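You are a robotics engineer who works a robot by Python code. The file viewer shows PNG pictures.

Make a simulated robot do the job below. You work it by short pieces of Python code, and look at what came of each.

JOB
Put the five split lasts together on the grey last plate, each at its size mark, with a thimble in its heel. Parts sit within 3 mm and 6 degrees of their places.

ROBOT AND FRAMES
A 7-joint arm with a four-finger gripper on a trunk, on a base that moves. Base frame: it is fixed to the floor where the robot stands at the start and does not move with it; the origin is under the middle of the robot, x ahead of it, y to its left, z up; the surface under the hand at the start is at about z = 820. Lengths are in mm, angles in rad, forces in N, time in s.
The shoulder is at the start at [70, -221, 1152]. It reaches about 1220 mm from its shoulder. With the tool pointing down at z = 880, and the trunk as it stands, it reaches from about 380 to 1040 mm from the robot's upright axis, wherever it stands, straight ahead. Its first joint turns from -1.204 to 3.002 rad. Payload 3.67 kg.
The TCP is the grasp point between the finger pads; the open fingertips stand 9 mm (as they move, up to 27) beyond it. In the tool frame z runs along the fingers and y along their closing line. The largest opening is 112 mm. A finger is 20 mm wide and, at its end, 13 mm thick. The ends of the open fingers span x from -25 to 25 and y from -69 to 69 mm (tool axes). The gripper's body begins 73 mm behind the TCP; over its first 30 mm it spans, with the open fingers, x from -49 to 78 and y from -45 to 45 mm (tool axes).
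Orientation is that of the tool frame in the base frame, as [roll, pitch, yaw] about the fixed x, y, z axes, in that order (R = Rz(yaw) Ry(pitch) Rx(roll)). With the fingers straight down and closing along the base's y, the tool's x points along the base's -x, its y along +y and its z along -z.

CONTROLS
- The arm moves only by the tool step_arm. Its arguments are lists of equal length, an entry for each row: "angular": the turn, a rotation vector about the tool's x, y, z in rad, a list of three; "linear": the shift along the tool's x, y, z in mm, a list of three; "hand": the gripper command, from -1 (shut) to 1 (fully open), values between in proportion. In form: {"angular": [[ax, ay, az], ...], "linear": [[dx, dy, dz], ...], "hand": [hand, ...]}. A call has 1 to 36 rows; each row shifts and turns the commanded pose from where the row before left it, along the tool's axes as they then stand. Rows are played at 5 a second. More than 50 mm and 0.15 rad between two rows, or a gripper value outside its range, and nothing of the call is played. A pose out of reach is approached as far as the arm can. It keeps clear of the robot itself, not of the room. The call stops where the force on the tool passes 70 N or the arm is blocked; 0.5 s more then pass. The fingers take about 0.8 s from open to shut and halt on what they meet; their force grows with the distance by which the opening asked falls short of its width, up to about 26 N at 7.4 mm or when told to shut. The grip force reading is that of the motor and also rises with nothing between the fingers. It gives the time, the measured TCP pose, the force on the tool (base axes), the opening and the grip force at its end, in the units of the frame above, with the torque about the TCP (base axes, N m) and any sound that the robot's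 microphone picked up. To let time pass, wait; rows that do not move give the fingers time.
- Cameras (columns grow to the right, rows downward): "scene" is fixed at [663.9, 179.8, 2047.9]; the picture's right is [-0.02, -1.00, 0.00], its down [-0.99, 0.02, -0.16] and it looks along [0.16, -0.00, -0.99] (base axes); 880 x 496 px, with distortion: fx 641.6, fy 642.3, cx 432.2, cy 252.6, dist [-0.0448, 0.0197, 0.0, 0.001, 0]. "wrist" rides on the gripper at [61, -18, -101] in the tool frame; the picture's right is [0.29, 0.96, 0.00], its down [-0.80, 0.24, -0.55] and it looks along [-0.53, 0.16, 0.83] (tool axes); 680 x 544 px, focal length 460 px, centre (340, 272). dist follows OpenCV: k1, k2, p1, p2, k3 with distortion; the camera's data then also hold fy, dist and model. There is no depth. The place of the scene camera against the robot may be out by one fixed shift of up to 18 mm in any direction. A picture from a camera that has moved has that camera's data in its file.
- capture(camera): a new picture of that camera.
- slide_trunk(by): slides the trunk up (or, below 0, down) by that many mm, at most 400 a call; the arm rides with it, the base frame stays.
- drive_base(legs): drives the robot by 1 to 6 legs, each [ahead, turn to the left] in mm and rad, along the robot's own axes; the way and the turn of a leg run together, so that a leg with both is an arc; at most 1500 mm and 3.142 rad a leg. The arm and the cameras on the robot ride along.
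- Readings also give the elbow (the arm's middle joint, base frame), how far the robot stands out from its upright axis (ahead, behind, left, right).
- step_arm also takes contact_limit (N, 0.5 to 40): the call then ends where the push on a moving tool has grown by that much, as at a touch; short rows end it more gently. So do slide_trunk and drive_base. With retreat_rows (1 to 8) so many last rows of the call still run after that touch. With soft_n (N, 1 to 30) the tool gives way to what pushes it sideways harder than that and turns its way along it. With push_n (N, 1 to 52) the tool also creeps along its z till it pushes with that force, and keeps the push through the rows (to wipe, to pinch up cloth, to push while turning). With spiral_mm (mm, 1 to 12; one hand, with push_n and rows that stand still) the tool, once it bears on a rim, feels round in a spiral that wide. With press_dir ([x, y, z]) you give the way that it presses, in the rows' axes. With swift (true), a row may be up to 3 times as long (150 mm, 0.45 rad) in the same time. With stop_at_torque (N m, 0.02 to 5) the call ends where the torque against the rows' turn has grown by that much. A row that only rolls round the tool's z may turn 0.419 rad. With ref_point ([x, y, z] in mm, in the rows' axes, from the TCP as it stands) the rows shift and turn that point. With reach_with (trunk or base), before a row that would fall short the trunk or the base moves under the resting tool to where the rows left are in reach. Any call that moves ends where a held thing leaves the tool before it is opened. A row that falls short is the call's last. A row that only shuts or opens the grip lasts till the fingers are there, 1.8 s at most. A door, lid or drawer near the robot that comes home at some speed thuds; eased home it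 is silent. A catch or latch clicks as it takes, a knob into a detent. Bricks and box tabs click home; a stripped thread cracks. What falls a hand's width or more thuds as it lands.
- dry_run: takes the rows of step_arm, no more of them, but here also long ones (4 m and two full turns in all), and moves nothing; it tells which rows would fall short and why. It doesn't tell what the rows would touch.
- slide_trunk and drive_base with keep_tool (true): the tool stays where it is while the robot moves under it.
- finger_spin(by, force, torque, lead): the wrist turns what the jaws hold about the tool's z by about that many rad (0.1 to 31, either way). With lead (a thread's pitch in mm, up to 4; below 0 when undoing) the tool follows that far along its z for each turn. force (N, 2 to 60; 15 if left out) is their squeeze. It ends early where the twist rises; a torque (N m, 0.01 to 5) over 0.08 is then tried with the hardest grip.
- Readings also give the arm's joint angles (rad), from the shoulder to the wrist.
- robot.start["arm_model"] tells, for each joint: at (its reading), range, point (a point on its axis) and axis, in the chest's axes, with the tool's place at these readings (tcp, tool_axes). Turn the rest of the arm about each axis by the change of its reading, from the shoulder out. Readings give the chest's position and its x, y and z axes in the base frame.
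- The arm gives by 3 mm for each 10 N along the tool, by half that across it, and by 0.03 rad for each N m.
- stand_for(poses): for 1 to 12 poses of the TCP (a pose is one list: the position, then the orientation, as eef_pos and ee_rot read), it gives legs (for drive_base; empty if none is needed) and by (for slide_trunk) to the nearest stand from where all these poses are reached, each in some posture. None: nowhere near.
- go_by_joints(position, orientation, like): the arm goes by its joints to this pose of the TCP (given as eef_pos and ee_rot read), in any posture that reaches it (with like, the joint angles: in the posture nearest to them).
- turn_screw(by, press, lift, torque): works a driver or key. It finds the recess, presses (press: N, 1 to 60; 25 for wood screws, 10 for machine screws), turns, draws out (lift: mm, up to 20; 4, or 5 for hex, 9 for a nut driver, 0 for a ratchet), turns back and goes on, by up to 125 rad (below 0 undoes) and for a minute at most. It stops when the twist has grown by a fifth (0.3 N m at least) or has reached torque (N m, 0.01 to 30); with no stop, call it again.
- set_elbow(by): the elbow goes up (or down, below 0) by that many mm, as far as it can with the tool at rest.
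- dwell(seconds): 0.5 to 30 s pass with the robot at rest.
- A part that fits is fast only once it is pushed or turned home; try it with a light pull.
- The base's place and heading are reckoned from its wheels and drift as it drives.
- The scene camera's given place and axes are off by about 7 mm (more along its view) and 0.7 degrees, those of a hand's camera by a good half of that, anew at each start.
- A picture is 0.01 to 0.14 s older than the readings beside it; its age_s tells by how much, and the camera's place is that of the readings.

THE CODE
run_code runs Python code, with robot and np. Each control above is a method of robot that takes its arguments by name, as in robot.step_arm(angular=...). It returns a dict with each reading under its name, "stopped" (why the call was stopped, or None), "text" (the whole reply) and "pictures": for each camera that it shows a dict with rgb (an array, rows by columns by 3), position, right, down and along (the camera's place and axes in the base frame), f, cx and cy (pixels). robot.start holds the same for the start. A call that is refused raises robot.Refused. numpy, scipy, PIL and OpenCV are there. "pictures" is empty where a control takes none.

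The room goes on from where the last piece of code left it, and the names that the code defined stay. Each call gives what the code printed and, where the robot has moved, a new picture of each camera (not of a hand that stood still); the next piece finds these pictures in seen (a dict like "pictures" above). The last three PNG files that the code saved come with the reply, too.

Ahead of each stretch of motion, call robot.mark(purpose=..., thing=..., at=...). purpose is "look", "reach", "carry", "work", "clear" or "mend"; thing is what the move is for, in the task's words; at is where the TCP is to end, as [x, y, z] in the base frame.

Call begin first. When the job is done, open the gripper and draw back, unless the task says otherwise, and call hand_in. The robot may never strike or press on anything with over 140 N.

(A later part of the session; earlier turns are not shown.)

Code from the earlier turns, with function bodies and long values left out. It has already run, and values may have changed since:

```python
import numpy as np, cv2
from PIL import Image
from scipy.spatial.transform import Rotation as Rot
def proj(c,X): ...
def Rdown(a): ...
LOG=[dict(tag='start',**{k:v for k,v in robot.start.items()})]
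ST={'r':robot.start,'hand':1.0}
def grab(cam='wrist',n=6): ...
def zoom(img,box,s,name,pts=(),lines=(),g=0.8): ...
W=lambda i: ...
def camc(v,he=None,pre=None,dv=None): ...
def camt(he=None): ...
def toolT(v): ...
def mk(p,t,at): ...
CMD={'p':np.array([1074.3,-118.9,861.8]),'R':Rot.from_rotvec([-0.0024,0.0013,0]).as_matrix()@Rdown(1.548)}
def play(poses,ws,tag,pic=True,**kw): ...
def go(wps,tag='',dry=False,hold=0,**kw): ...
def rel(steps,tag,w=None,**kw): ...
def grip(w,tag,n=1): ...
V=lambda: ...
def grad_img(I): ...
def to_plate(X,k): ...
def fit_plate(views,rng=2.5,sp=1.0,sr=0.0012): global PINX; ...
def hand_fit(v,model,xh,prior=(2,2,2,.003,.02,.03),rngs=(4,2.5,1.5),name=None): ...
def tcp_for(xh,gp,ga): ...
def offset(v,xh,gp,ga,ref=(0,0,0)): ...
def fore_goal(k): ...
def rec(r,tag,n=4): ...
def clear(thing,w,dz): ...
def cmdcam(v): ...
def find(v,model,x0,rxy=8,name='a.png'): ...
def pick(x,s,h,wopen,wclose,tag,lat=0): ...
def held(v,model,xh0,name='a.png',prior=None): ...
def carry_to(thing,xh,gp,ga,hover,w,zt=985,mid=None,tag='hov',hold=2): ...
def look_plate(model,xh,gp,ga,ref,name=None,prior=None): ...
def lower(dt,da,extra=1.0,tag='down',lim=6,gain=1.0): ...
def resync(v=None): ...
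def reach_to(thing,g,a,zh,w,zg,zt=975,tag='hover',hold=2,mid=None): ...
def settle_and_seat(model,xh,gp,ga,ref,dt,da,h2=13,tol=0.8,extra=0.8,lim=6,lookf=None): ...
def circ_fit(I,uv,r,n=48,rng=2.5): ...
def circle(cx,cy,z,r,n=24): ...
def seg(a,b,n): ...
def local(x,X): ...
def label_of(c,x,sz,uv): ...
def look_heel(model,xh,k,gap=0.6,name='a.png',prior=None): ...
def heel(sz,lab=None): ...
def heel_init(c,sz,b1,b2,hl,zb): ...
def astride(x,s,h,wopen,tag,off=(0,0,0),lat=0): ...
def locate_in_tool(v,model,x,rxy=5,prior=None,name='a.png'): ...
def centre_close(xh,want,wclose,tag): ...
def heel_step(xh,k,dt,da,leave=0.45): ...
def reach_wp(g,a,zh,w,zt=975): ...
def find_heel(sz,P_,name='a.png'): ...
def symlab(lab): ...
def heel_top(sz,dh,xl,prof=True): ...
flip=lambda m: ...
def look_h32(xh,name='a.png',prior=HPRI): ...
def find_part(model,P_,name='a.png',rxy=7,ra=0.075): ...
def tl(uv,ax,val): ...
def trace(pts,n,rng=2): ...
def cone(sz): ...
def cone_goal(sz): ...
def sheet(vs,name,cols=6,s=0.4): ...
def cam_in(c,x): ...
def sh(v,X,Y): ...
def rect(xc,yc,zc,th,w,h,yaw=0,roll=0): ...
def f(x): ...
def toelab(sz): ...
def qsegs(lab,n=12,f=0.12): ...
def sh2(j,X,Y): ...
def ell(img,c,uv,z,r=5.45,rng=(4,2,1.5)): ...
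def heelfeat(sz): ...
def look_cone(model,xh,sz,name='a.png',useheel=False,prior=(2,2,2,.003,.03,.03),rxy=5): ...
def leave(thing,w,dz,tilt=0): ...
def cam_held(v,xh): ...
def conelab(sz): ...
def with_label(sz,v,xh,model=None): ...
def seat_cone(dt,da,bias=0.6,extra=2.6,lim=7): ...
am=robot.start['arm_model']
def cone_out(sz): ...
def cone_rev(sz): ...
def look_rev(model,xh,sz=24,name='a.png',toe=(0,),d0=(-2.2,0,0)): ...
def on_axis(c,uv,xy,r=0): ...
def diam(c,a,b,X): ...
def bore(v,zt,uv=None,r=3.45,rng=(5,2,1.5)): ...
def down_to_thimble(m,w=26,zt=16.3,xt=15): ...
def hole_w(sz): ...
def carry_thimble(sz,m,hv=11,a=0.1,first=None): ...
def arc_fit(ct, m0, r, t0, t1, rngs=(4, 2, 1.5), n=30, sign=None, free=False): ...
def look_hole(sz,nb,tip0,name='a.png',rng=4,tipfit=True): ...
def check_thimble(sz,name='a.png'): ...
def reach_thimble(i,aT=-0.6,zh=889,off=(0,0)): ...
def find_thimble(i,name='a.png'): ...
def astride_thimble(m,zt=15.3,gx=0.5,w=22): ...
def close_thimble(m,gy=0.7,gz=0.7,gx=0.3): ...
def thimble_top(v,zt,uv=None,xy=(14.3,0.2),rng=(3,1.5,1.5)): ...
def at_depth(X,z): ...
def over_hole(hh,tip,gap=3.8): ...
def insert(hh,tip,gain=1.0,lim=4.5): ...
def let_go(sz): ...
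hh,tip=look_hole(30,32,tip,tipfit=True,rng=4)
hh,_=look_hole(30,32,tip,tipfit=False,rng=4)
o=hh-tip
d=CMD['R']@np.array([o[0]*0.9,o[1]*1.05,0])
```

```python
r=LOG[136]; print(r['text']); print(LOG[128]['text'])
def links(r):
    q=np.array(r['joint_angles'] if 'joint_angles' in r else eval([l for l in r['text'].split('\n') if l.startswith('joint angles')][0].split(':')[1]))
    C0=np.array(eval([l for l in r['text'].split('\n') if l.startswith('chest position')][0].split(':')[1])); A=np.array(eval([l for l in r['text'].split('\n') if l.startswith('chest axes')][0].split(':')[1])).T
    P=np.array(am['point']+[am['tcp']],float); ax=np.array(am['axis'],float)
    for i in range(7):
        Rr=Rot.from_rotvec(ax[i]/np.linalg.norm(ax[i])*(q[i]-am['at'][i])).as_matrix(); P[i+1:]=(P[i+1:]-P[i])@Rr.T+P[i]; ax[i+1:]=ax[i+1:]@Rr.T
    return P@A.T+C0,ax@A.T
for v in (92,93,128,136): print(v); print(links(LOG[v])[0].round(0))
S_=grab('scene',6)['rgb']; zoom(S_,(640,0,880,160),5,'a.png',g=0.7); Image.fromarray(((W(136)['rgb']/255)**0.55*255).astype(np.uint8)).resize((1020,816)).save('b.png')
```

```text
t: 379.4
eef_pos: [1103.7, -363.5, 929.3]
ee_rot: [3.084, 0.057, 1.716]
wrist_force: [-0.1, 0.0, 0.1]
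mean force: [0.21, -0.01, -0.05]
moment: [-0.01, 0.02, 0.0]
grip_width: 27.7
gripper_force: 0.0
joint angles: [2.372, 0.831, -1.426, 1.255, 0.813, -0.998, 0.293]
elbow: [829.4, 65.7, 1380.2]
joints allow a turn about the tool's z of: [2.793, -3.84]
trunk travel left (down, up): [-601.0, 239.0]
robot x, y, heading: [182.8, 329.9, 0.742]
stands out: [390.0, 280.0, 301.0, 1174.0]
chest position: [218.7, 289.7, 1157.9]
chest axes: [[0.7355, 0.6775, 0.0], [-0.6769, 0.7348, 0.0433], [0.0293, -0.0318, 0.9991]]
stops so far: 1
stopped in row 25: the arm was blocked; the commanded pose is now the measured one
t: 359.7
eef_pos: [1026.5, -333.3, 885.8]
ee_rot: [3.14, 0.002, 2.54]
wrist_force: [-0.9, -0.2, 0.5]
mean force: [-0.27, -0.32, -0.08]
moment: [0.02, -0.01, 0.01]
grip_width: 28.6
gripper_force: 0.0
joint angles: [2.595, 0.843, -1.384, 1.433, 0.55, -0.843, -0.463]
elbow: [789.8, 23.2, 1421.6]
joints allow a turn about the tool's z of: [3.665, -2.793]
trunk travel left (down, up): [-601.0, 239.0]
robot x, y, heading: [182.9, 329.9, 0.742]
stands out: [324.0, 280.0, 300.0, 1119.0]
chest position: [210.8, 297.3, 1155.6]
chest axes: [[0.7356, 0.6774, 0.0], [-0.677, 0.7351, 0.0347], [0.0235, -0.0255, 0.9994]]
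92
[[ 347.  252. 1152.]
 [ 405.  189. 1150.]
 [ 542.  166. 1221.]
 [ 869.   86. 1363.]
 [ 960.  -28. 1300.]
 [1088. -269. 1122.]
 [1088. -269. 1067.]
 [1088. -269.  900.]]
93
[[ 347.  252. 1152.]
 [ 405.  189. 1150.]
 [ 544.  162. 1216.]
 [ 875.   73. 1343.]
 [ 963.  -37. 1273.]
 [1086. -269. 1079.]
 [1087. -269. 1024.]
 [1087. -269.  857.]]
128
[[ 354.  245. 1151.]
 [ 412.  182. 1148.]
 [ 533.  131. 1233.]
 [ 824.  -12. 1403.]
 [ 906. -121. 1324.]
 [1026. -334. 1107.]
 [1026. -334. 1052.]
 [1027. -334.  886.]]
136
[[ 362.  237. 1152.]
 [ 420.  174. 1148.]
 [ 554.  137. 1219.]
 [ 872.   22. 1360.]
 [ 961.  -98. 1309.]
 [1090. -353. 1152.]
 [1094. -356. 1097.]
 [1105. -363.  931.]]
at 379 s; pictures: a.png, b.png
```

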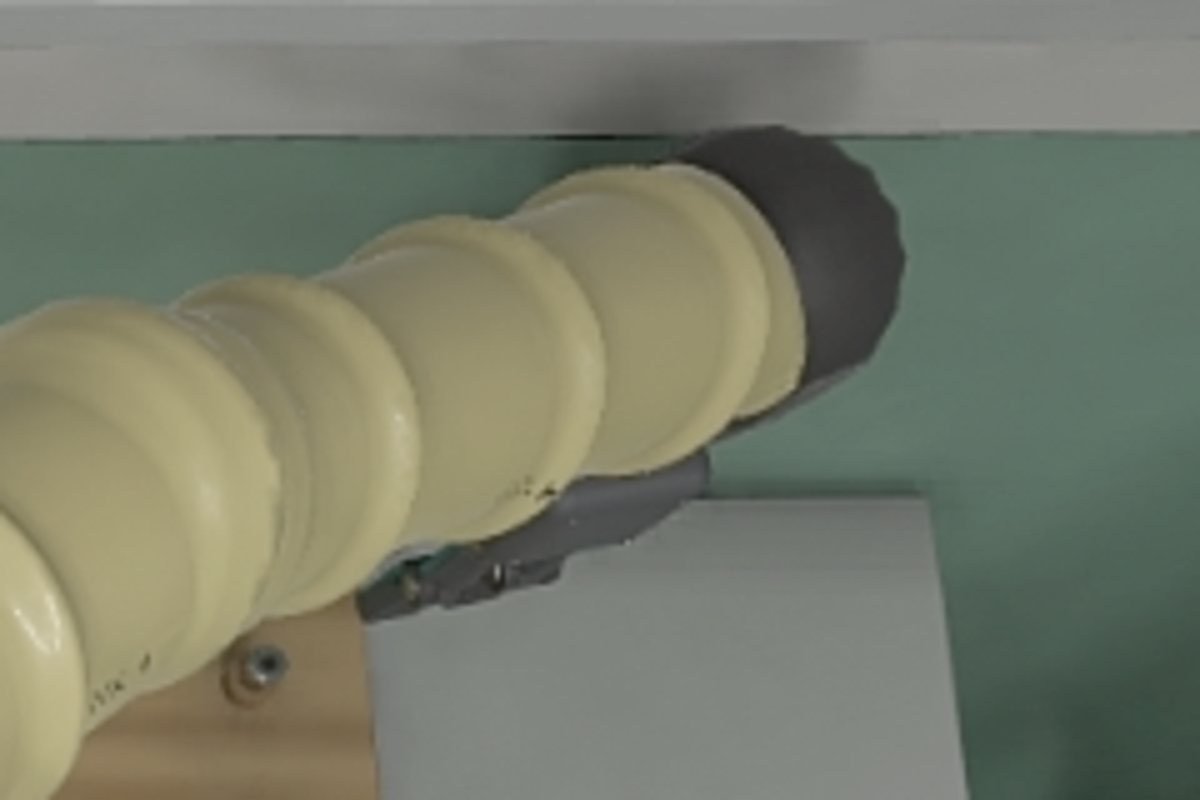

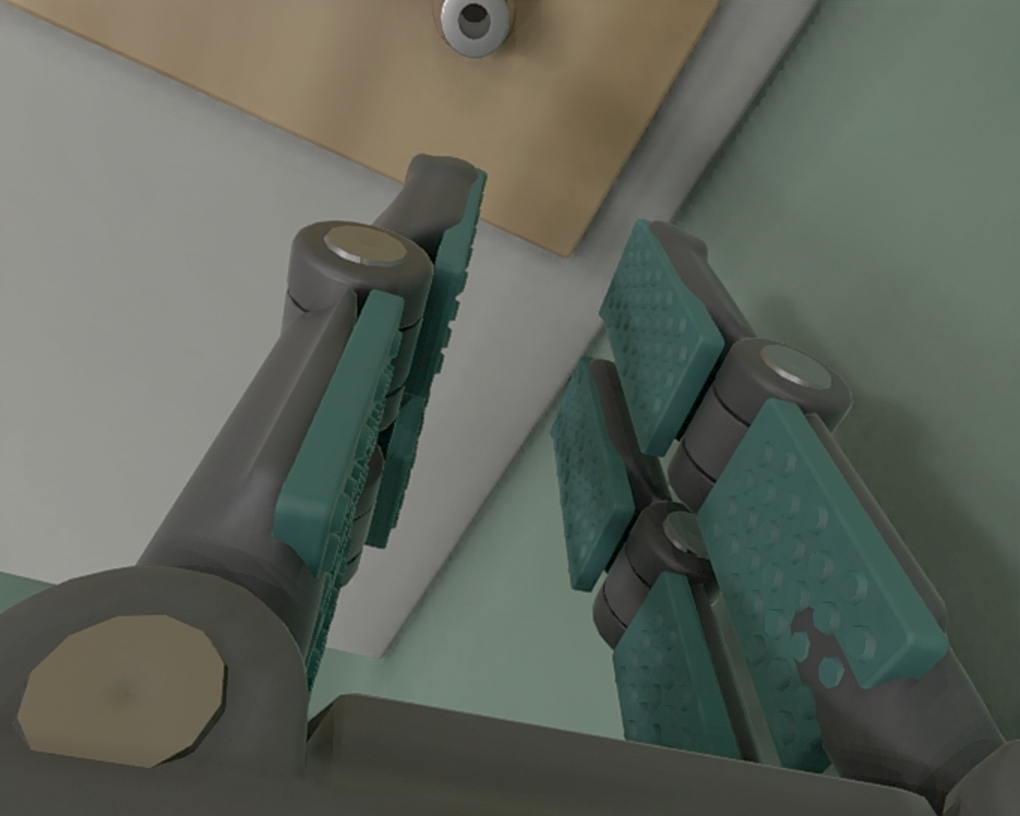

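```python
def glide(pt,a,n,w,tag,hold=2,**kw):
    p0,R0=CMD['p'].copy(),CMD['R'].copy(); rv=Rot.from_matrix(Rdown(a)@R0.T).as_rotvec(); s=(1-np.cos(np.pi*np.arange(1,n+1)/n))/2; s=np.r_[s,np.ones(hold)]
    poses=[(p0+(np.array(pt)-p0)*k,Rot.from_rotvec(rv*k).as_matrix()@R0) for k in s]; ST['a']=a
    return play(poses,[w]*len(s),tag,**kw)
print(CMD)
mk('mend','thimble',(1079.5,-344.4,872))
r=glide((1079.0,-343.6,893),-1.45,11,28,'t5 hover',hold=3,contact_limit=8); print([l for l in r['text'].split('\n') if 'chest' in l])
m=find_thimble(4)
```

```text
{'p': array([1103.14, -363.36,  929.13]), 'R': array([[-0.15,  0.99,  0.07],
       [ 0.99,  0.15, -0.04],
       [-0.05,  0.06, -1.  ]])}
t 382.7 pos [1053.6, -336.7, 883.7] a -1.4826 zaxis [-0.0255, 0.0208] F [0.5, -0.2, 0.3] M [0.02, 0.05, 0.0] w 27.7 gf 0.1 stop stopped in row 13: the force on the tool changed by as much as was asked; the commanded pose now lies on the row's line, as far along as the tool got
view 137
   camTCP [1051.27 -335.69  884.5 ] a -1.4808 tilt mrad [-26.02  22.64] cmd [1079.   -343.6   893.     -1.45]
    ['mean force: [1.4, -0.46, 6.48]', 'joint angles: [2.332, 0.866, -1.374, 1.309, 0.785, -1.026, 0.335]', "joints allow a turn about the tool's z of: [2.793, -3.84]", 'chest position: [208.9, 301.5, 1155.5]', 'stops so far: 1']
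['chest position: [208.9, 301.5, 1155.5]', 'chest axes: [[0.7355, 0.6775, -0.0006], [-0.6772, 0.7352, 0.03], [0.0207, -0.0217, 0.9996]]']
bore [-2.67 26.04 29.62] r 3.574 e 0.168
top by size [-1.44 25.09 26.9 ]
by readings z 29.618344066551323 world [1075.68 -334.24  856.98]
at 383 s; pictures: scene, wrist, a.png
```

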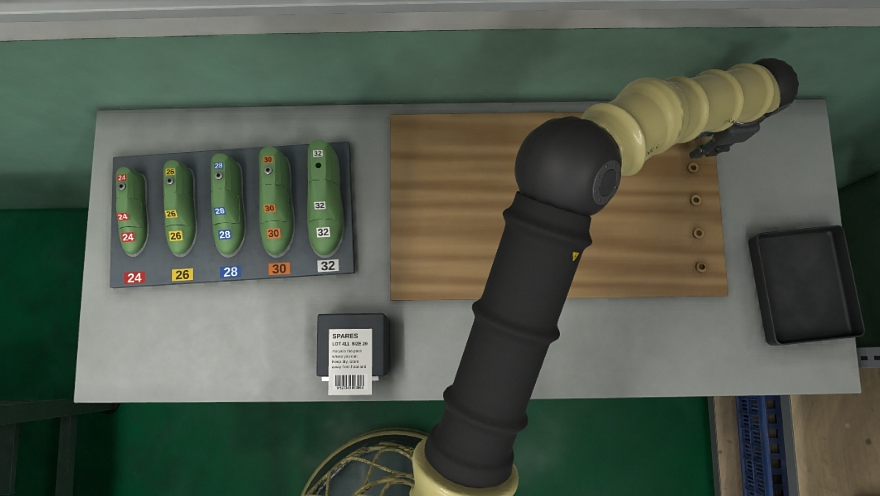

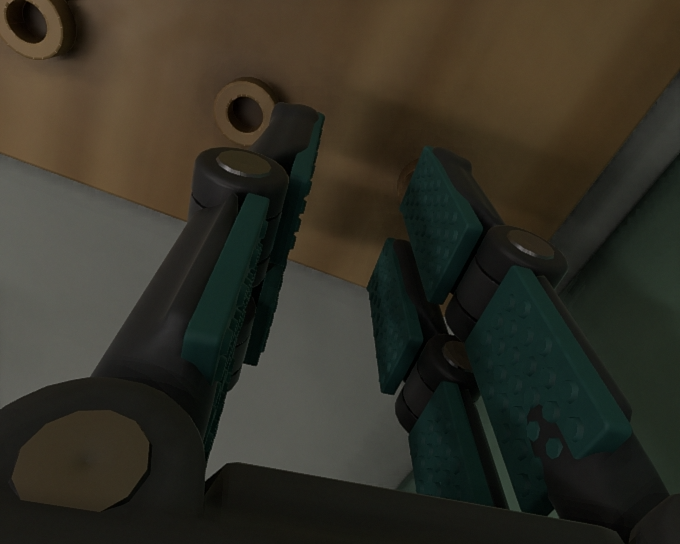

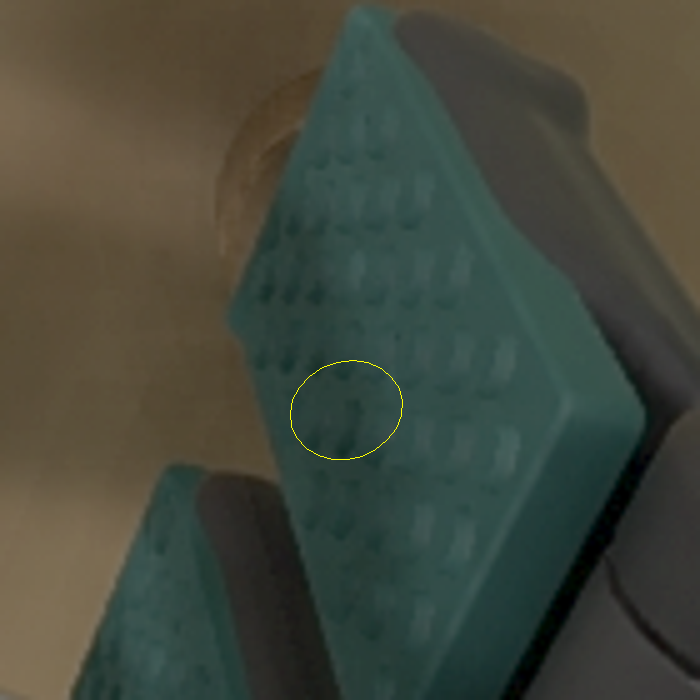

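```python
print(LOG[137]['text'])
r=robot.dwell(seconds=1.0); print(r['text'])
print(links(r)[0].round(0))
```

```text
t: 382.7
eef_pos: [1053.6, -336.7, 883.7]
ee_rot: [-3.118, -0.023, 1.659]
wrist_force: [0.5, -0.2, 0.3]
mean force: [1.4, -0.46, 6.48]
moment: [0.02, 0.05, 0.0]
grip_width: 27.7
gripper_force: 0.1
joint angles: [2.332, 0.866, -1.374, 1.309, 0.785, -1.026, 0.335]
elbow: [839.1, 59.7, 1362.4]
joints allow a turn about the tool's z of: [2.793, -3.84]
trunk travel left (down, up): [-601.0, 239.0]
robot x, y, heading: [182.8, 330.0, 0.744]
stands out: [392.0, 280.0, 300.0, 1148.0]
chest position: [208.9, 301.5, 1155.5]
chest axes: [[0.7355, 0.6775, -0.0006], [-0.6772, 0.7352, 0.03], [0.0207, -0.0217, 0.9996]]
stops so far: 1
stopped in row 13: the force on the tool changed by as much as was asked; the commanded pose now lies on the row's line, as far along as the tool got
t: 383.7
eef_pos: [1054.5, -338.7, 883.3]
ee_rot: [-3.118, -0.025, 1.659]
wrist_force: [-0.8, -0.1, 0.7]
mean force: [-0.02, -0.27, -0.06]
moment: [0.02, -0.02, -0.03]
grip_width: 27.7
gripper_force: 0.1
joint angles: [2.334, 0.862, -1.377, 1.314, 0.787, -1.025, 0.333]
elbow: [839.0, 58.2, 1362.5]
trunk travel left (down, up): [-601.0, 239.0]
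robot x, y, heading: [182.8, 330.0, 0.742]
stands out: [392.0, 280.0, 300.0, 1149.0]
chest position: [210.0, 299.3, 1155.6]
chest axes: [[0.7356, 0.6774, -0.0002], [-0.6771, 0.7352, 0.0323], [0.022, -0.0236, 0.9995]]
stops so far: 1
[[ 353.  247. 1151.]
 [ 411.  184. 1149.]
 [ 547.  145. 1215.]
 [ 868.   27. 1345.]
 [ 949.  -93. 1283.]
 [1059. -344. 1105.]
 [1058. -342. 1050.]
 [1054. -339.  884.]]
at 384 s; pictures: scene, wrist
```

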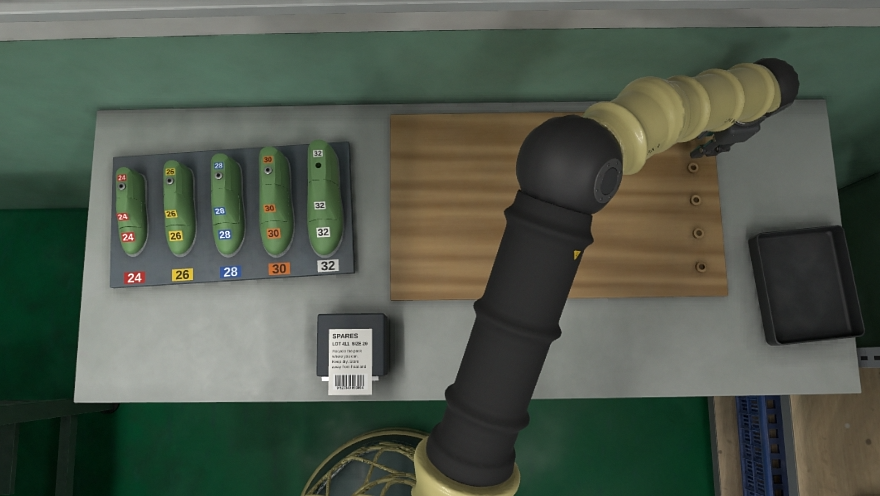

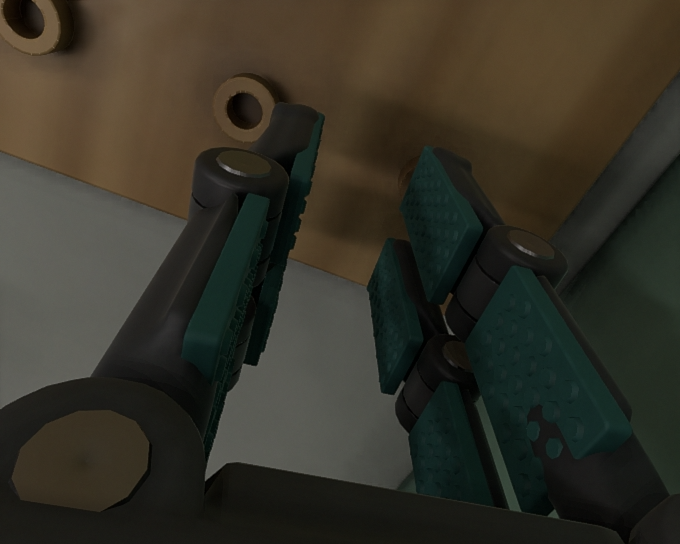

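```python
CMD['p']=np.array([1053.8,-337.8,883.7]); CMD['R']=Rot.from_euler('xyz',[-3.118,-0.024,1.659]).as_matrix()
def glide(pt,a,n,w,tag,hold=2,bump=0,**kw):
    p0,R0=CMD['p'].copy(),CMD['R'].copy(); rv=Rot.from_matrix(Rdown(a)@R0.T).as_rotvec(); u=np.arange(1,n+1)/n; s=u-np.sin(2*np.pi*u)/(2*np.pi)*0.85; s=np.r_[s,np.ones(hold)]
    poses=[(p0+(np.array(pt)-p0)*k+[0,0,bump*np.sin(np.pi*k)],Rot.from_rotvec(rv*k).as_matrix()@R0) for k in s]; ST['a']=a
    r=play(poses,[w]*len(s),tag,**kw); print([l for l in r['text'].split('\n') if 'chest axes' in l]); return r
r=glide((1077.5,-343.6,894),-1.47,12,28,'t5 hover',hold=3,bump=4,contact_limit=6)
m=find_thimble(4)
```

```text
t 386.9 pos [1077.8, -342.9, 895.6] a -1.4676 zaxis [0.0069, -0.0023] F [0.5, -0.7, 0.1] M [-0.01, 0.02, 0.02] w 27.7 gf 0.1 stop None
view 138
   camTCP [1077.45 -343.2   895.1 ] a -1.4668 tilt mrad [ 5.1  -1.33] cmd [1077.5  -343.6   894.     -1.47]
    ['mean force: [-0.03, 0.29, 0.17]', 'joint angles: [2.335, 0.86, -1.375, 1.274, 0.787, -1.018, 0.346]', "joints allow a turn about the tool's z of: [2.793, -3.84]", 'chest position: [210.5, 298.4, 1156.9]', 'stops so far: 1']
['chest axes: [[0.7356, 0.6775, -0.0002], [-0.677, 0.7351, 0.0344], [0.0234, -0.0252, 0.9994]]']
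bore [13.35  3.34 40.79] r 3.533 e 0.017
top by size [13.75  3.12 39.48]
by readings z 40.79104368559988 world [1079.33 -329.26  855.62]
at 387 s; pictures: scene, wrist, a.png
```

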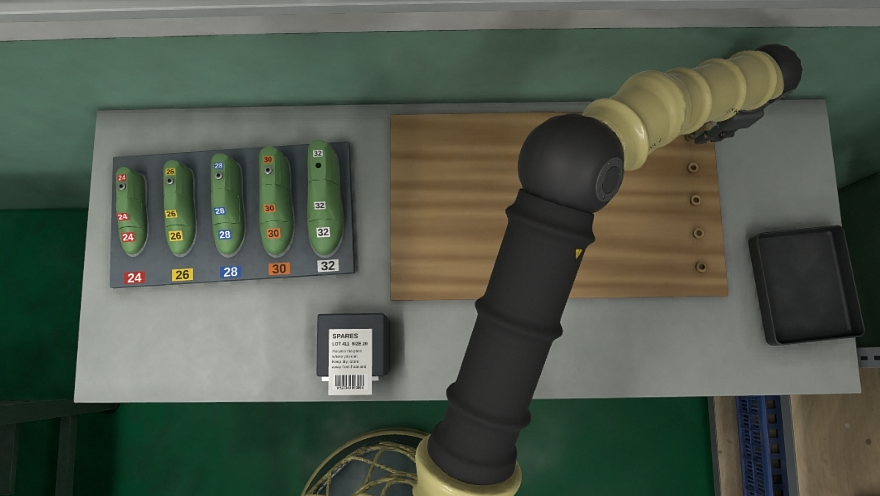

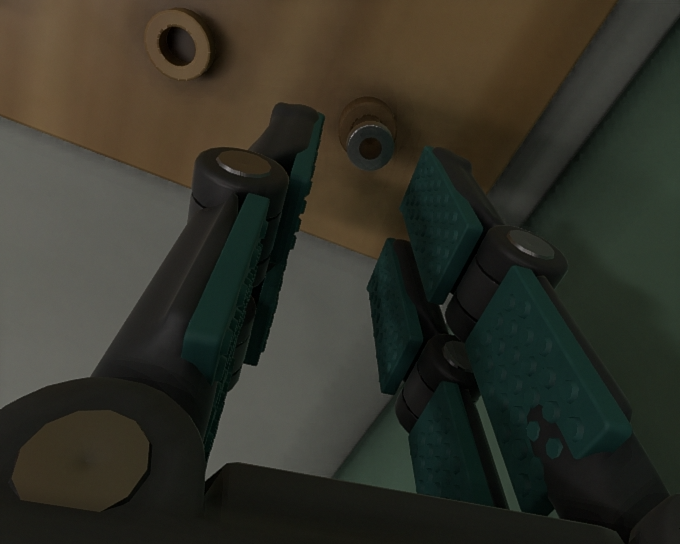

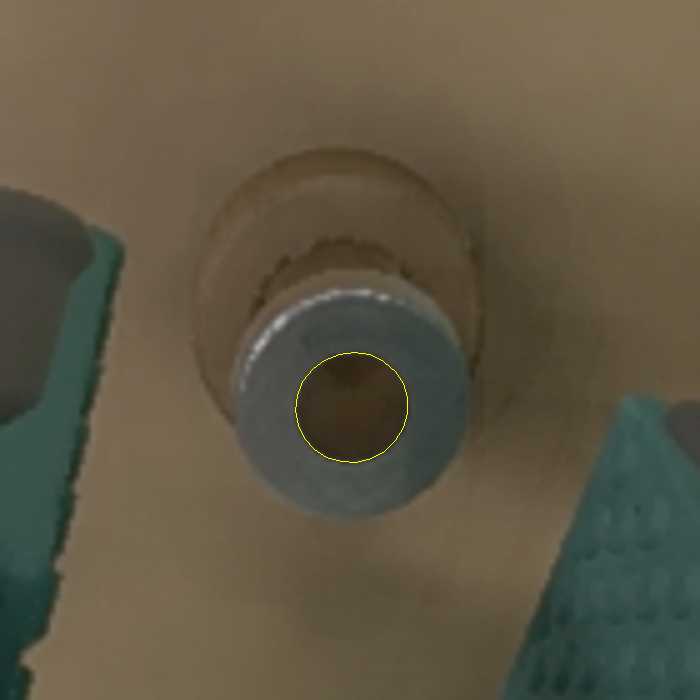

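```python
mk('reach','thimble',(1080.5,-344.4,871))
d=CMD['R']@np.array([-0.8,2.7,23.3]); u=np.arange(1,11)/10; s=np.diff(np.r_[0,u-np.sin(2*np.pi*u)/(2*np.pi)*0.85]); sxy=np.r_[0.1,0.2,0.3,0.25,0.15,np.zeros(5)]
r=rel([(d[0]*a_,d[1]*a_,d[2]*b_,0) for a_,b_ in zip(sxy,s)]+[(0,0,0,0)]*2,'astride',w=[28]*7+[26,24,22,22,22],contact_limit=6); m=thimble_top(V(),16.0)
```

```text
t 389.9 pos [1085.2, -345.3, 874.9] a -1.4666 zaxis [0.0083, -0.0062] F [-0.6, -0.4, 0.9] M [-0.03, 0.0, -0.02] w 21.6 gf 0.0 stop None
view 139
   camTCP [1085.15 -345.    874.7 ] a -1.4654 tilt mrad [ 8.29 -6.59] cmd [1080.27 -344.12  870.7    -1.47]
    ['mean force: [0.09, -0.02, -0.23]', 'joint angles: [2.318, 0.88, -1.342, 1.258, 0.784, -0.99, 0.354]', "joints allow a turn about the tool's z of: [2.793, -3.84]", 'chest position: [212.6, 296.7, 1156.9]', 'stops so far: 1']
bore [15.98 -3.35 16.  ] r 3.415 e 0.022
top by size [14.96 -2.94 18.91]
at 390 s; pictures: scene, wrist
```

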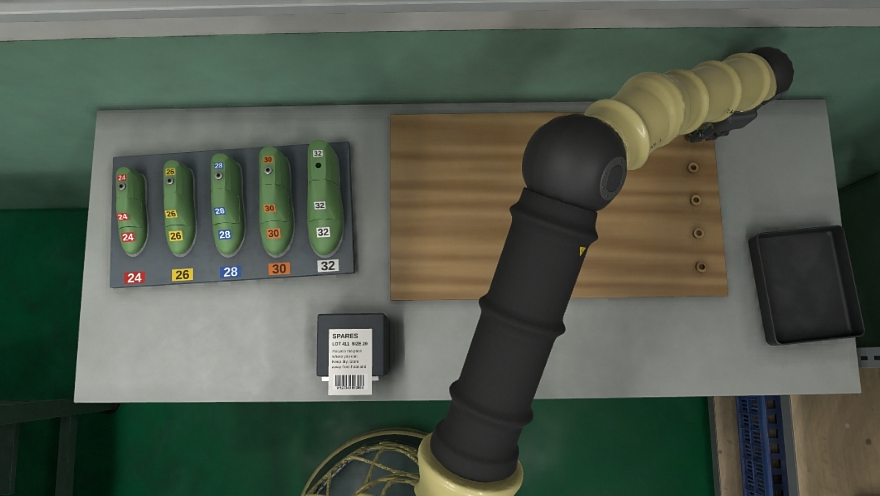

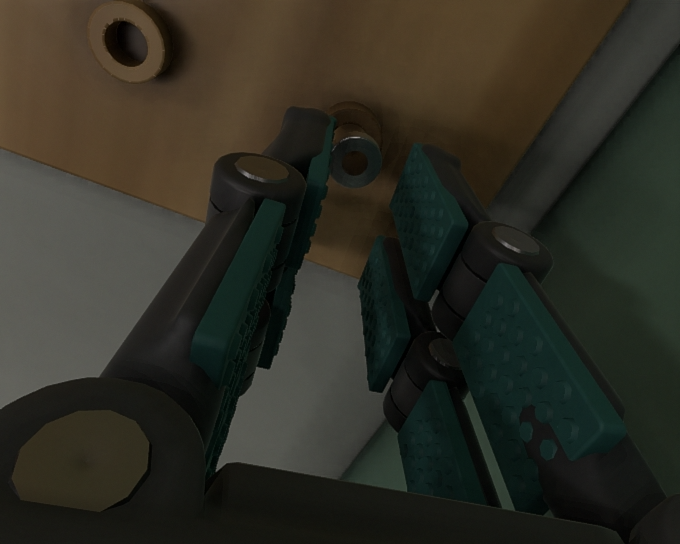

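```python
for i in range(3):
    r=robot.dwell(seconds=0.5); print(r['t'],r['eef_pos'],r['wrist_force'],[l for l in r['text'].split('\n') if l.startswith(('chest position','joint angles','mean'))])
rec(r,'dwell'); m=thimble_top(V(),16.0)
```

```text
390.4 [1085.6, -345.4, 875.2] [-0.9, -0.9, 0.3] ['mean force: [0.1, -0.31, -0.29]', 'joint angles: [2.318, 0.88, -1.342, 1.258, 0.784, -0.99, 0.354]', 'chest position: [212.7, 296.6, 1156.9]']
390.9 [1086.4, -345.6, 875.4] [0.4, 0.3, 0.0] ['mean force: [-0.52, 0.09, -0.16]', 'joint angles: [2.318, 0.88, -1.342, 1.258, 0.784, -0.99, 0.354]', 'chest position: [212.8, 296.5, 1156.9]']
391.5 [1086.5, -345.6, 875.5] [-0.5, 0.4, 0.1] ['mean force: [-0.19, -0.15, 0.02]', 'joint angles: [2.318, 0.88, -1.342, 1.258, 0.784, -0.99, 0.353]', 'chest position: [212.8, 296.4, 1156.9]']
t 391.5 pos [1086.5, -345.6, 875.5] a -1.4656 zaxis [0.0105, -0.0079] F [-0.5, 0.4, 0.1] M [-0.02, 0.01, 0.01] w 21.6 gf 0.0 stop None
view 140
   camTCP [1085.8  -345.15  875.26] a -1.4646 tilt mrad [ 9.35 -7.24] cmd [1080.27 -344.12  870.7    -1.47]
bore [10.84 -0.2  16.  ] r 3.560 e 0.180
top by size [11.61 -0.52 14.04]
at 391 s; pictures: scene, wrist
```

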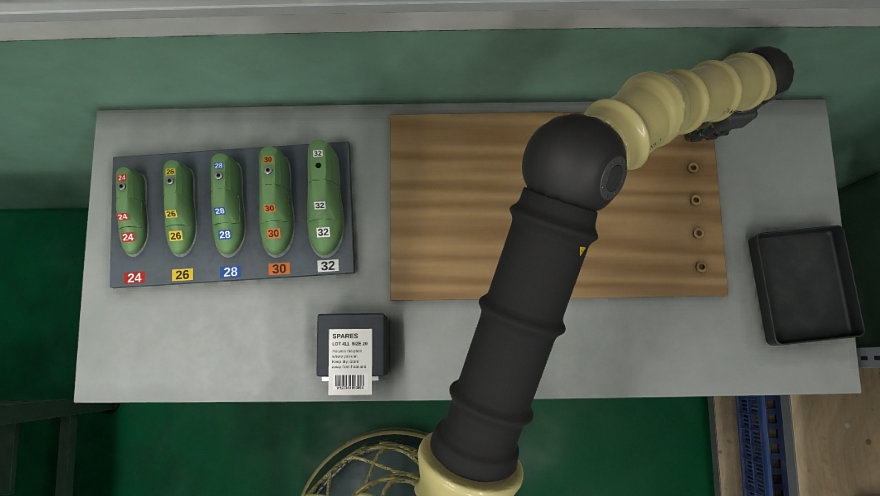

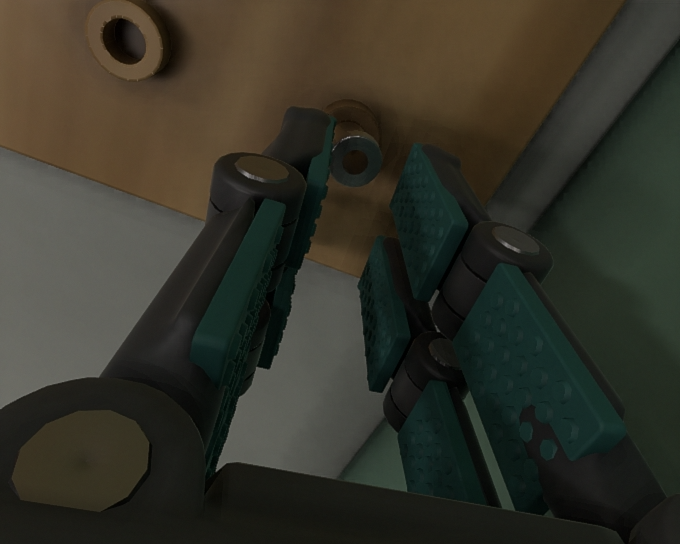

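```python
m=thimble_top(V(),19,uv=(355.5,160.5))
d=CMD['R']@np.array([0,-3.0,3.0])
r=rel([(*(d*k),0) for k in (0.15,0.35,0.35,0.15,0,0)],'astride2',w=26,contact_limit=6)
m=find_thimble(4); print([l for l in r['text'].split('\n') if 'chest axes' in l])
```

```text
bore [15.2  -2.93 19.  ] r 3.466 e 0.034
top by size [14.8  -2.77 20.16]
t 393.1 pos [1082.1, -343.5, 871.1] a -1.4666 zaxis [0.0103, -0.006] F [0.0, -0.8, 0.4] M [0.02, 0.02, 0.0] w 25.7 gf 0.0 stop None
view 141
   camTCP [1083.73 -343.03  870.95] a -1.4645 tilt mrad [11.51 -6.09] cmd [1077.28 -344.43  867.7    -1.47]
    ['mean force: [-0.01, -0.3, 0.14]', 'joint angles: [2.32, 0.881, -1.339, 1.267, 0.785, -0.981, 0.347]', "joints allow a turn about the tool's z of: [2.793, -3.84]", 'chest position: [212.8, 296.4, 1156.9]', 'stops so far: 1']
bore [13.69 -2.27 16.51] r 3.550 e 0.019
top by size [14.29 -2.51 14.86]
by readings z 16.505856324499238 world [1079.89 -329.17  855.96]
['chest axes: [[0.7356, 0.6774, -0.0001], [-0.677, 0.7351, 0.0362], [0.0246, -0.0266, 0.9993]]']
at 393 s; pictures: scene, wrist, a.png
```

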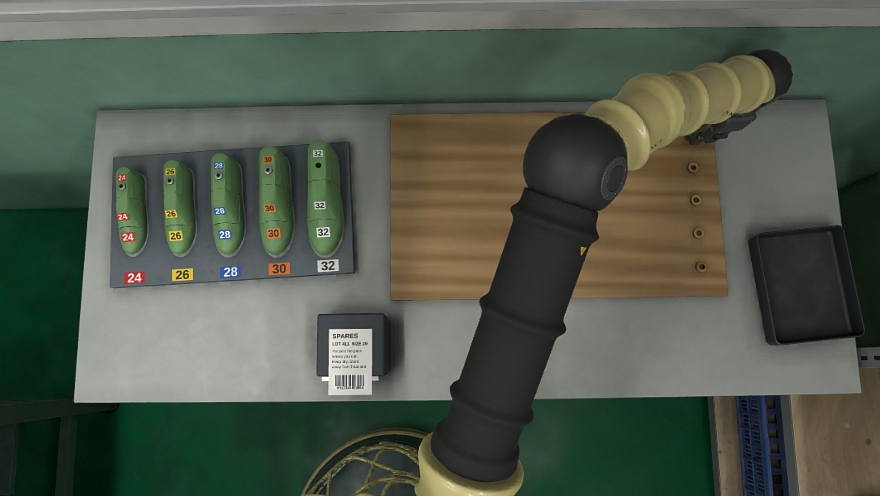

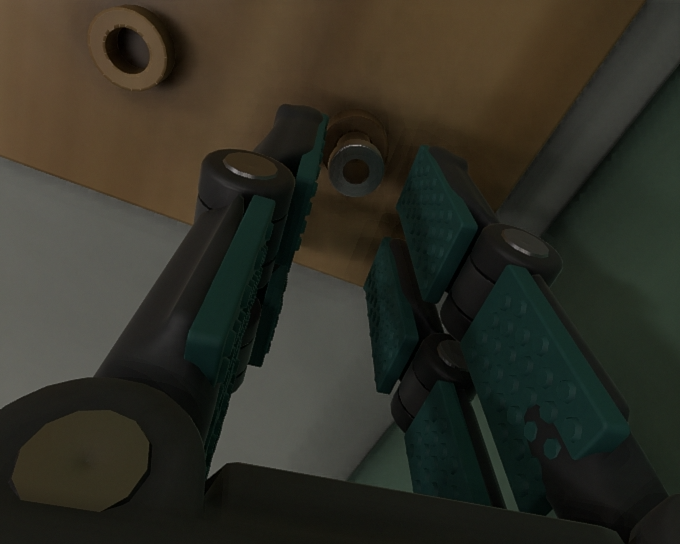

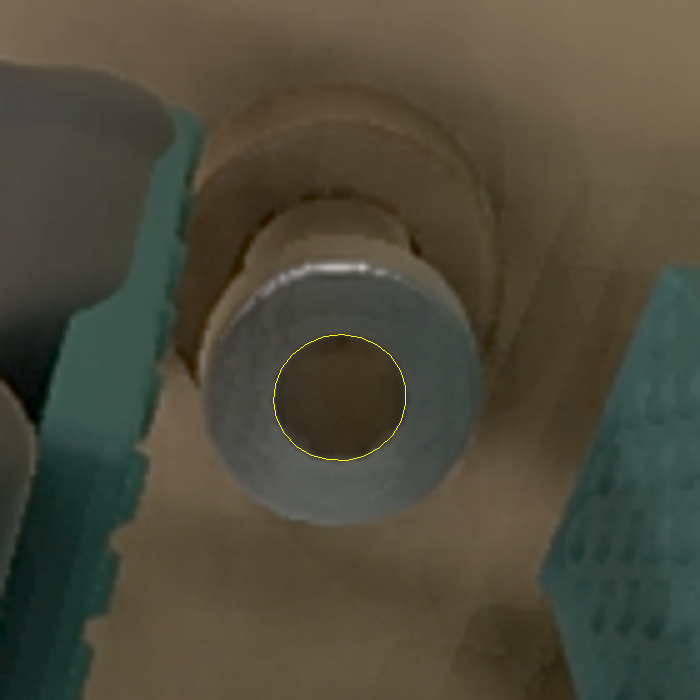

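```python
d=CMD['R']@np.array([0,-2.6,-0.6])
r=rel([(*(d*k),0) for k in (0.25,0.5,0.25,0,0)],'astride3',w=22)
m=thimble_top(V(),16.0)
if abs(m[1]-0.2)<0.9 and 13<m[2]<17.5:
    mt=m.copy(); r=grip(4,'t5 closed'); m=thimble_top(V(),16.0)
zoom(W(V())['rgb'],(310,90,430,220),6,'a.png',g=0.55,lines=[proj(camt(),circle(*m,3.5))])
```

```text
t 394.3 pos [1080.2, -344.0, 871.1] a -1.4666 zaxis [0.0038, -0.0016] F [-0.5, 0.4, -0.5] M [0.02, -0.02, 0.0] w 21.8 gf 0.1 stop None
view 142
   camTCP [1078.73 -342.3   869.32] a -1.4660 tilt mrad [ 4.5  -3.49] cmd [1074.7  -344.69  868.3    -1.47]
    ['mean force: [-0.3, 0.24, -0.13]', 'joint angles: [2.318, 0.881, -1.339, 1.269, 0.782, -0.984, 0.349]', "joints allow a turn about the tool's z of: [2.793, -3.84]", 'chest position: [212.9, 296.4, 1156.9]', 'stops so far: 1']
bore [12.87  0.58 16.  ] r 3.559 e 0.022
top by size [13.59  0.24 14.07]
t 395.0 pos [1079.9, -343.9, 871.3] a -1.4686 zaxis [0.0048, -0.0015] F [0.6, 0.2, 1.8] M [0.0, -0.07, 0.0] w 14.8 gf 25.7 stop None
view 143
   camTCP [1078.47 -342.18  869.48] a -1.4672 tilt mrad [ 6.49 -1.97] cmd [1074.7  -344.69  868.3    -1.47]
    ['mean force: [0.48, -0.05, 0.67]', 'joint angles: [2.321, 0.881, -1.34, 1.271, 0.784, -0.984, 0.349]', "joints allow a turn about the tool's z of: [2.793, -3.84]", 'chest position: [212.7, 296.6, 1156.9]', 'stops so far: 1']
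bore [12.93  0.38 16.  ] r 3.506 e 0.050
top by size [13.    0.35 15.81]
at 395 s; pictures: scene, wrist, a.png
```

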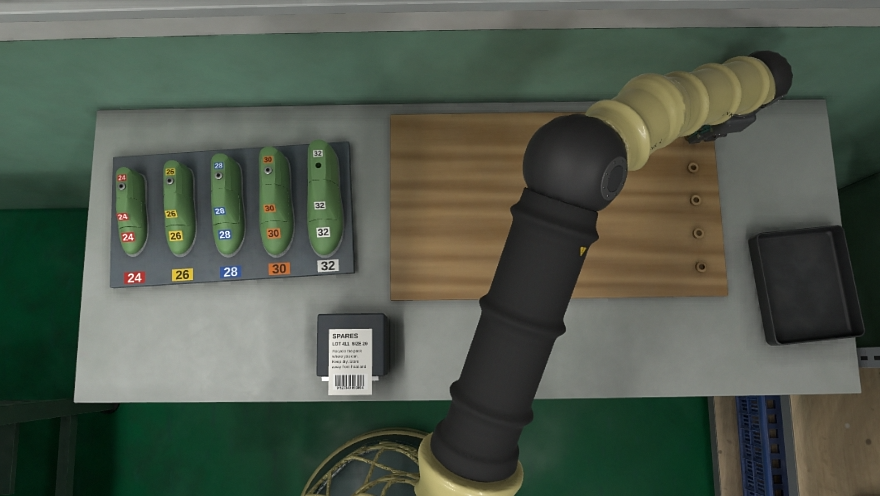

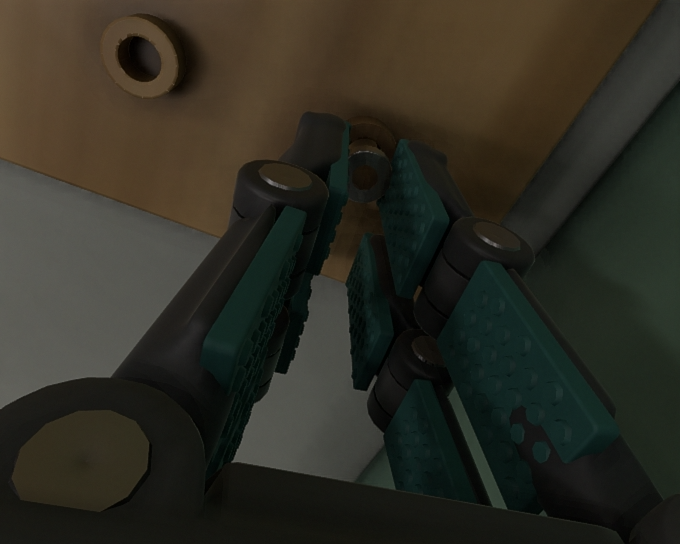

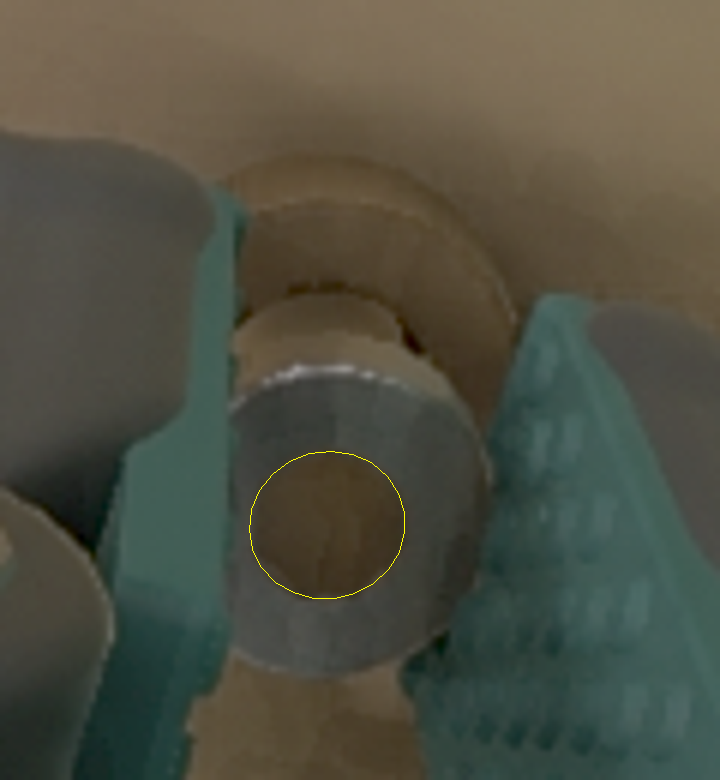

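```python
mt=np.array([14.0,0.2,14.2]); a=0.1; h=hole_w(32); t=h-Rdown(a)@(mt+[0,0,22]); p=CMD['p']; a0=ST['a']; z=t[2]+9.5
mk('carry','thimble for last 32',h-Rdown(a)@np.array([14,0.2,21.4]))
wp=[(p[0]+1,p[1],p[2]+50,a0,4),(1010,-130,960,-1.0,4),(1030,300,988,-0.05,4),(t[0],t[1]-10,984,a-0.02,4),(t[0],t[1],z+12,a,4),(t[0],t[1],z,a,4)]
go(wp,dry=True,blend=45,acc=4,vmax=38)
r=go(wp,'thimble 32 hov',blend=45,acc=4,vmax=38,hold=1)
def look_hole2(sz,tip0,name='a.png',rng=4,tipfit=True):
    v=V(); c=camc(v); ct=dict(camt(),rgb=c['rgb']); p,R=toolT(v); p=(p+np.array(LOG[v]['eef_pos']))/2
    h0=R.T@(hole_w(sz)+[-0.5,-0.3,-0.6]-p); print('h0',h0)
    hh=arc_fit(ct,h0,5.4,-0.75,0.9,sign=1,rngs=(rng,2,1.5)); tip=arc_fit(ct,tip0,5.0,-0.9,0.4,sign=-1,rngs=(3,1.5)) if tipfit else tip0
    zoom(c['rgb'],(330,100,400,170),14,name,g=0.55,lines=[proj(ct,circle(*hh,5.4,60)),proj(ct,circle(*tip,5.0,60))]); print('offset',hh-tip); return hh,tip
m=thimble_top(V(),15,xy=(13.5,0.2)); hh,tip=look_hole2(32,np.r_[m[:2]+[0.5,-0.2],(m[2]+mt[2])/2+21.8],rng=6)
```

```text
31 every row is in reach
t 401.8 pos [1033.0, 391.8, 955.5] a 0.1056 zaxis [0.0016, 0.0038] F [-0.4, 0.4, -0.6] M [-0.03, 0.01, -0.01] w 14.8 gf 26.0 stop None
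view 144
   camTCP [1033.18  391.57  955.03] a 0.1051 tilt mrad [-0.59  2.69] cmd [1036.11  388.8   958.      0.1 ]
    ['joint angles: [2.386, 0.037, -0.607, 1.819, 0.585, -0.738, -0.304]', "joints allow a turn about the tool's z of: [3.665, -4.014]", 'chest position: [184.4, 326.3, 1154.5]', 'stops so far: 1']
bore [13.36  0.3  15.  ] r 3.458 e 0.120
top by size [12.84  0.54 16.41]
h0 [11.81 -3.28 43.56]
arc [12.17 -1.47 43.56] n 19 med 0.020
arc [13.59 -0.27 37.11] n 21 med 0.030
offset [-1.42 -1.2   6.46]
at 402 s; pictures: scene, wrist, a.png
```

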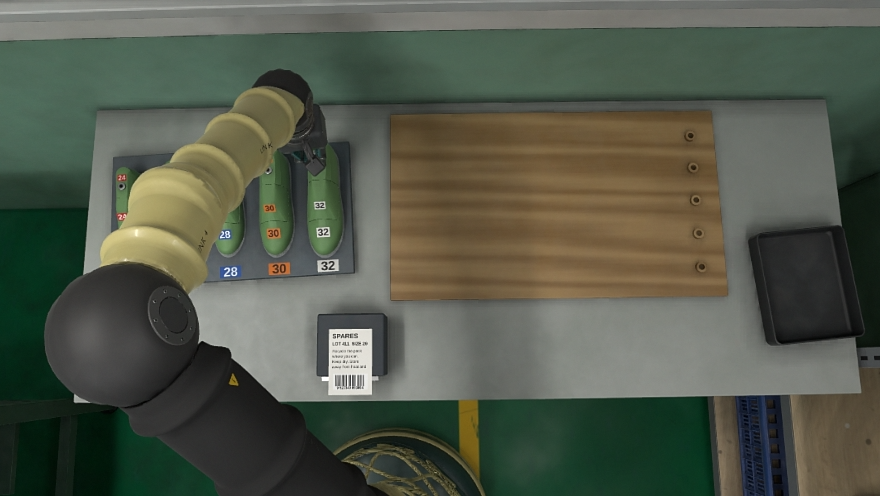

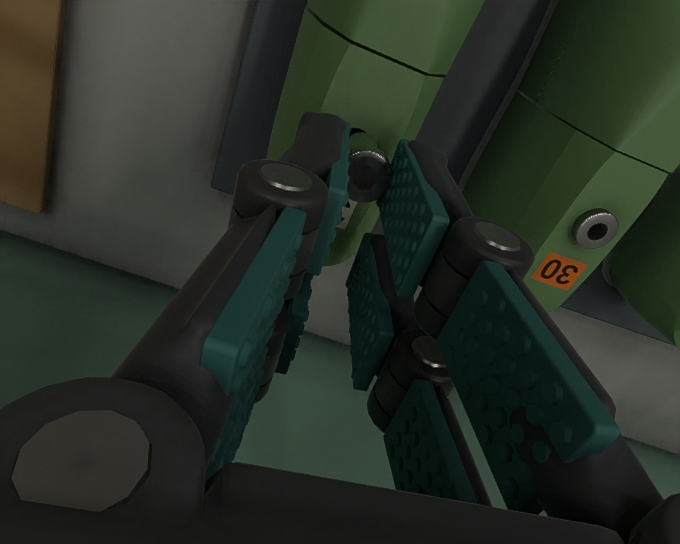

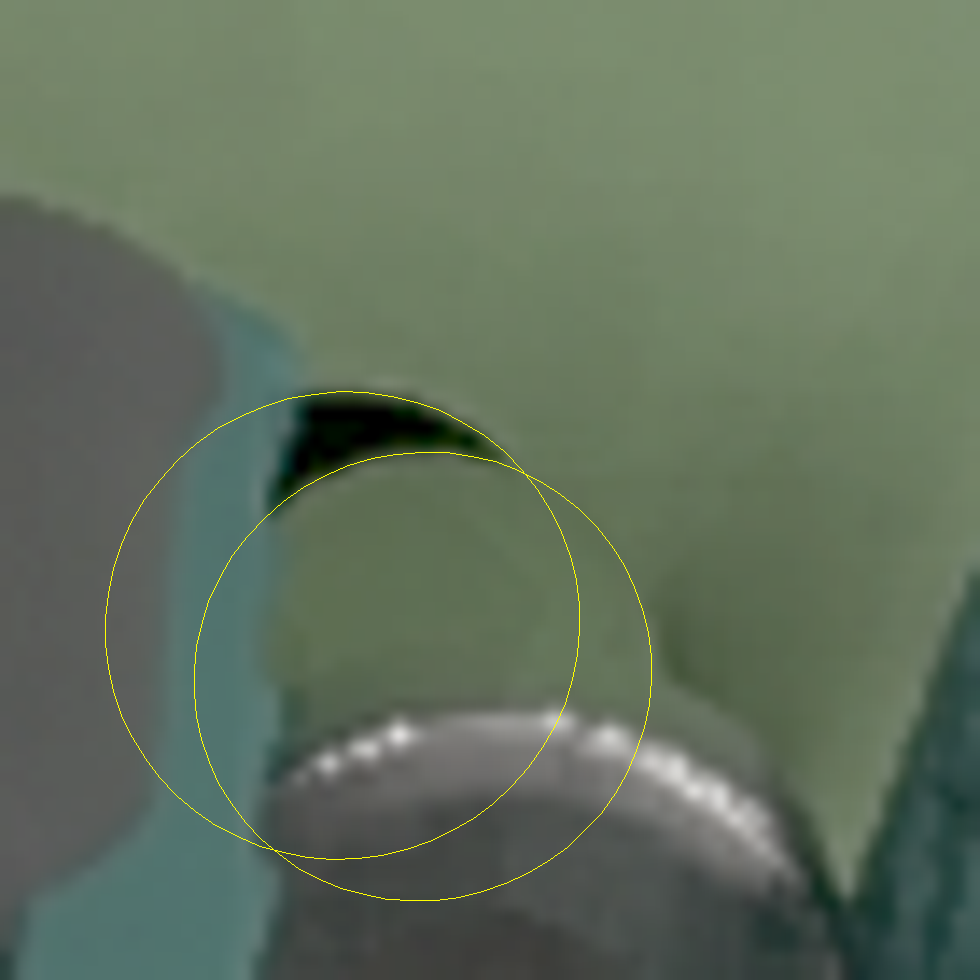

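```python
tip=at_depth(tip,36.3)
r=over_hole(hh+[0.2,0,0],tip,gap=4.0)
hh,tip=look_hole2(32,tip,rng=5)
```

```text
t 402.4 pos [1036.9, 390.8, 951.3] a 0.1066 zaxis [0.0005, -0.0046] F [0.2, -0.4, -1.1] M [0.01, -0.02, 0.0] w 14.8 gf 25.5 stop None
view 145
   camTCP [1035.47  389.53  951.68] a 0.1035 tilt mrad [-0.07 -4.77] cmd [1037.69  387.86  954.74    0.1 ]
    ['joint angles: [2.375, 0.035, -0.609, 1.812, 0.583, -0.738, -0.298]', "joints allow a turn about the tool's z of: [3.665, -4.014]", 'chest position: [184.5, 326.1, 1154.5]', 'stops so far: 1']
h0 [14.72 -1.16 39.8 ]
arc [14.12 -0.49 39.8 ] n 30 med 0.014
arc [13.87 -0.27 36.3 ] n 30 med 0.022
offset [ 0.24 -0.22  3.5 ]
at 402 s; pictures: scene, wrist, a.png
```

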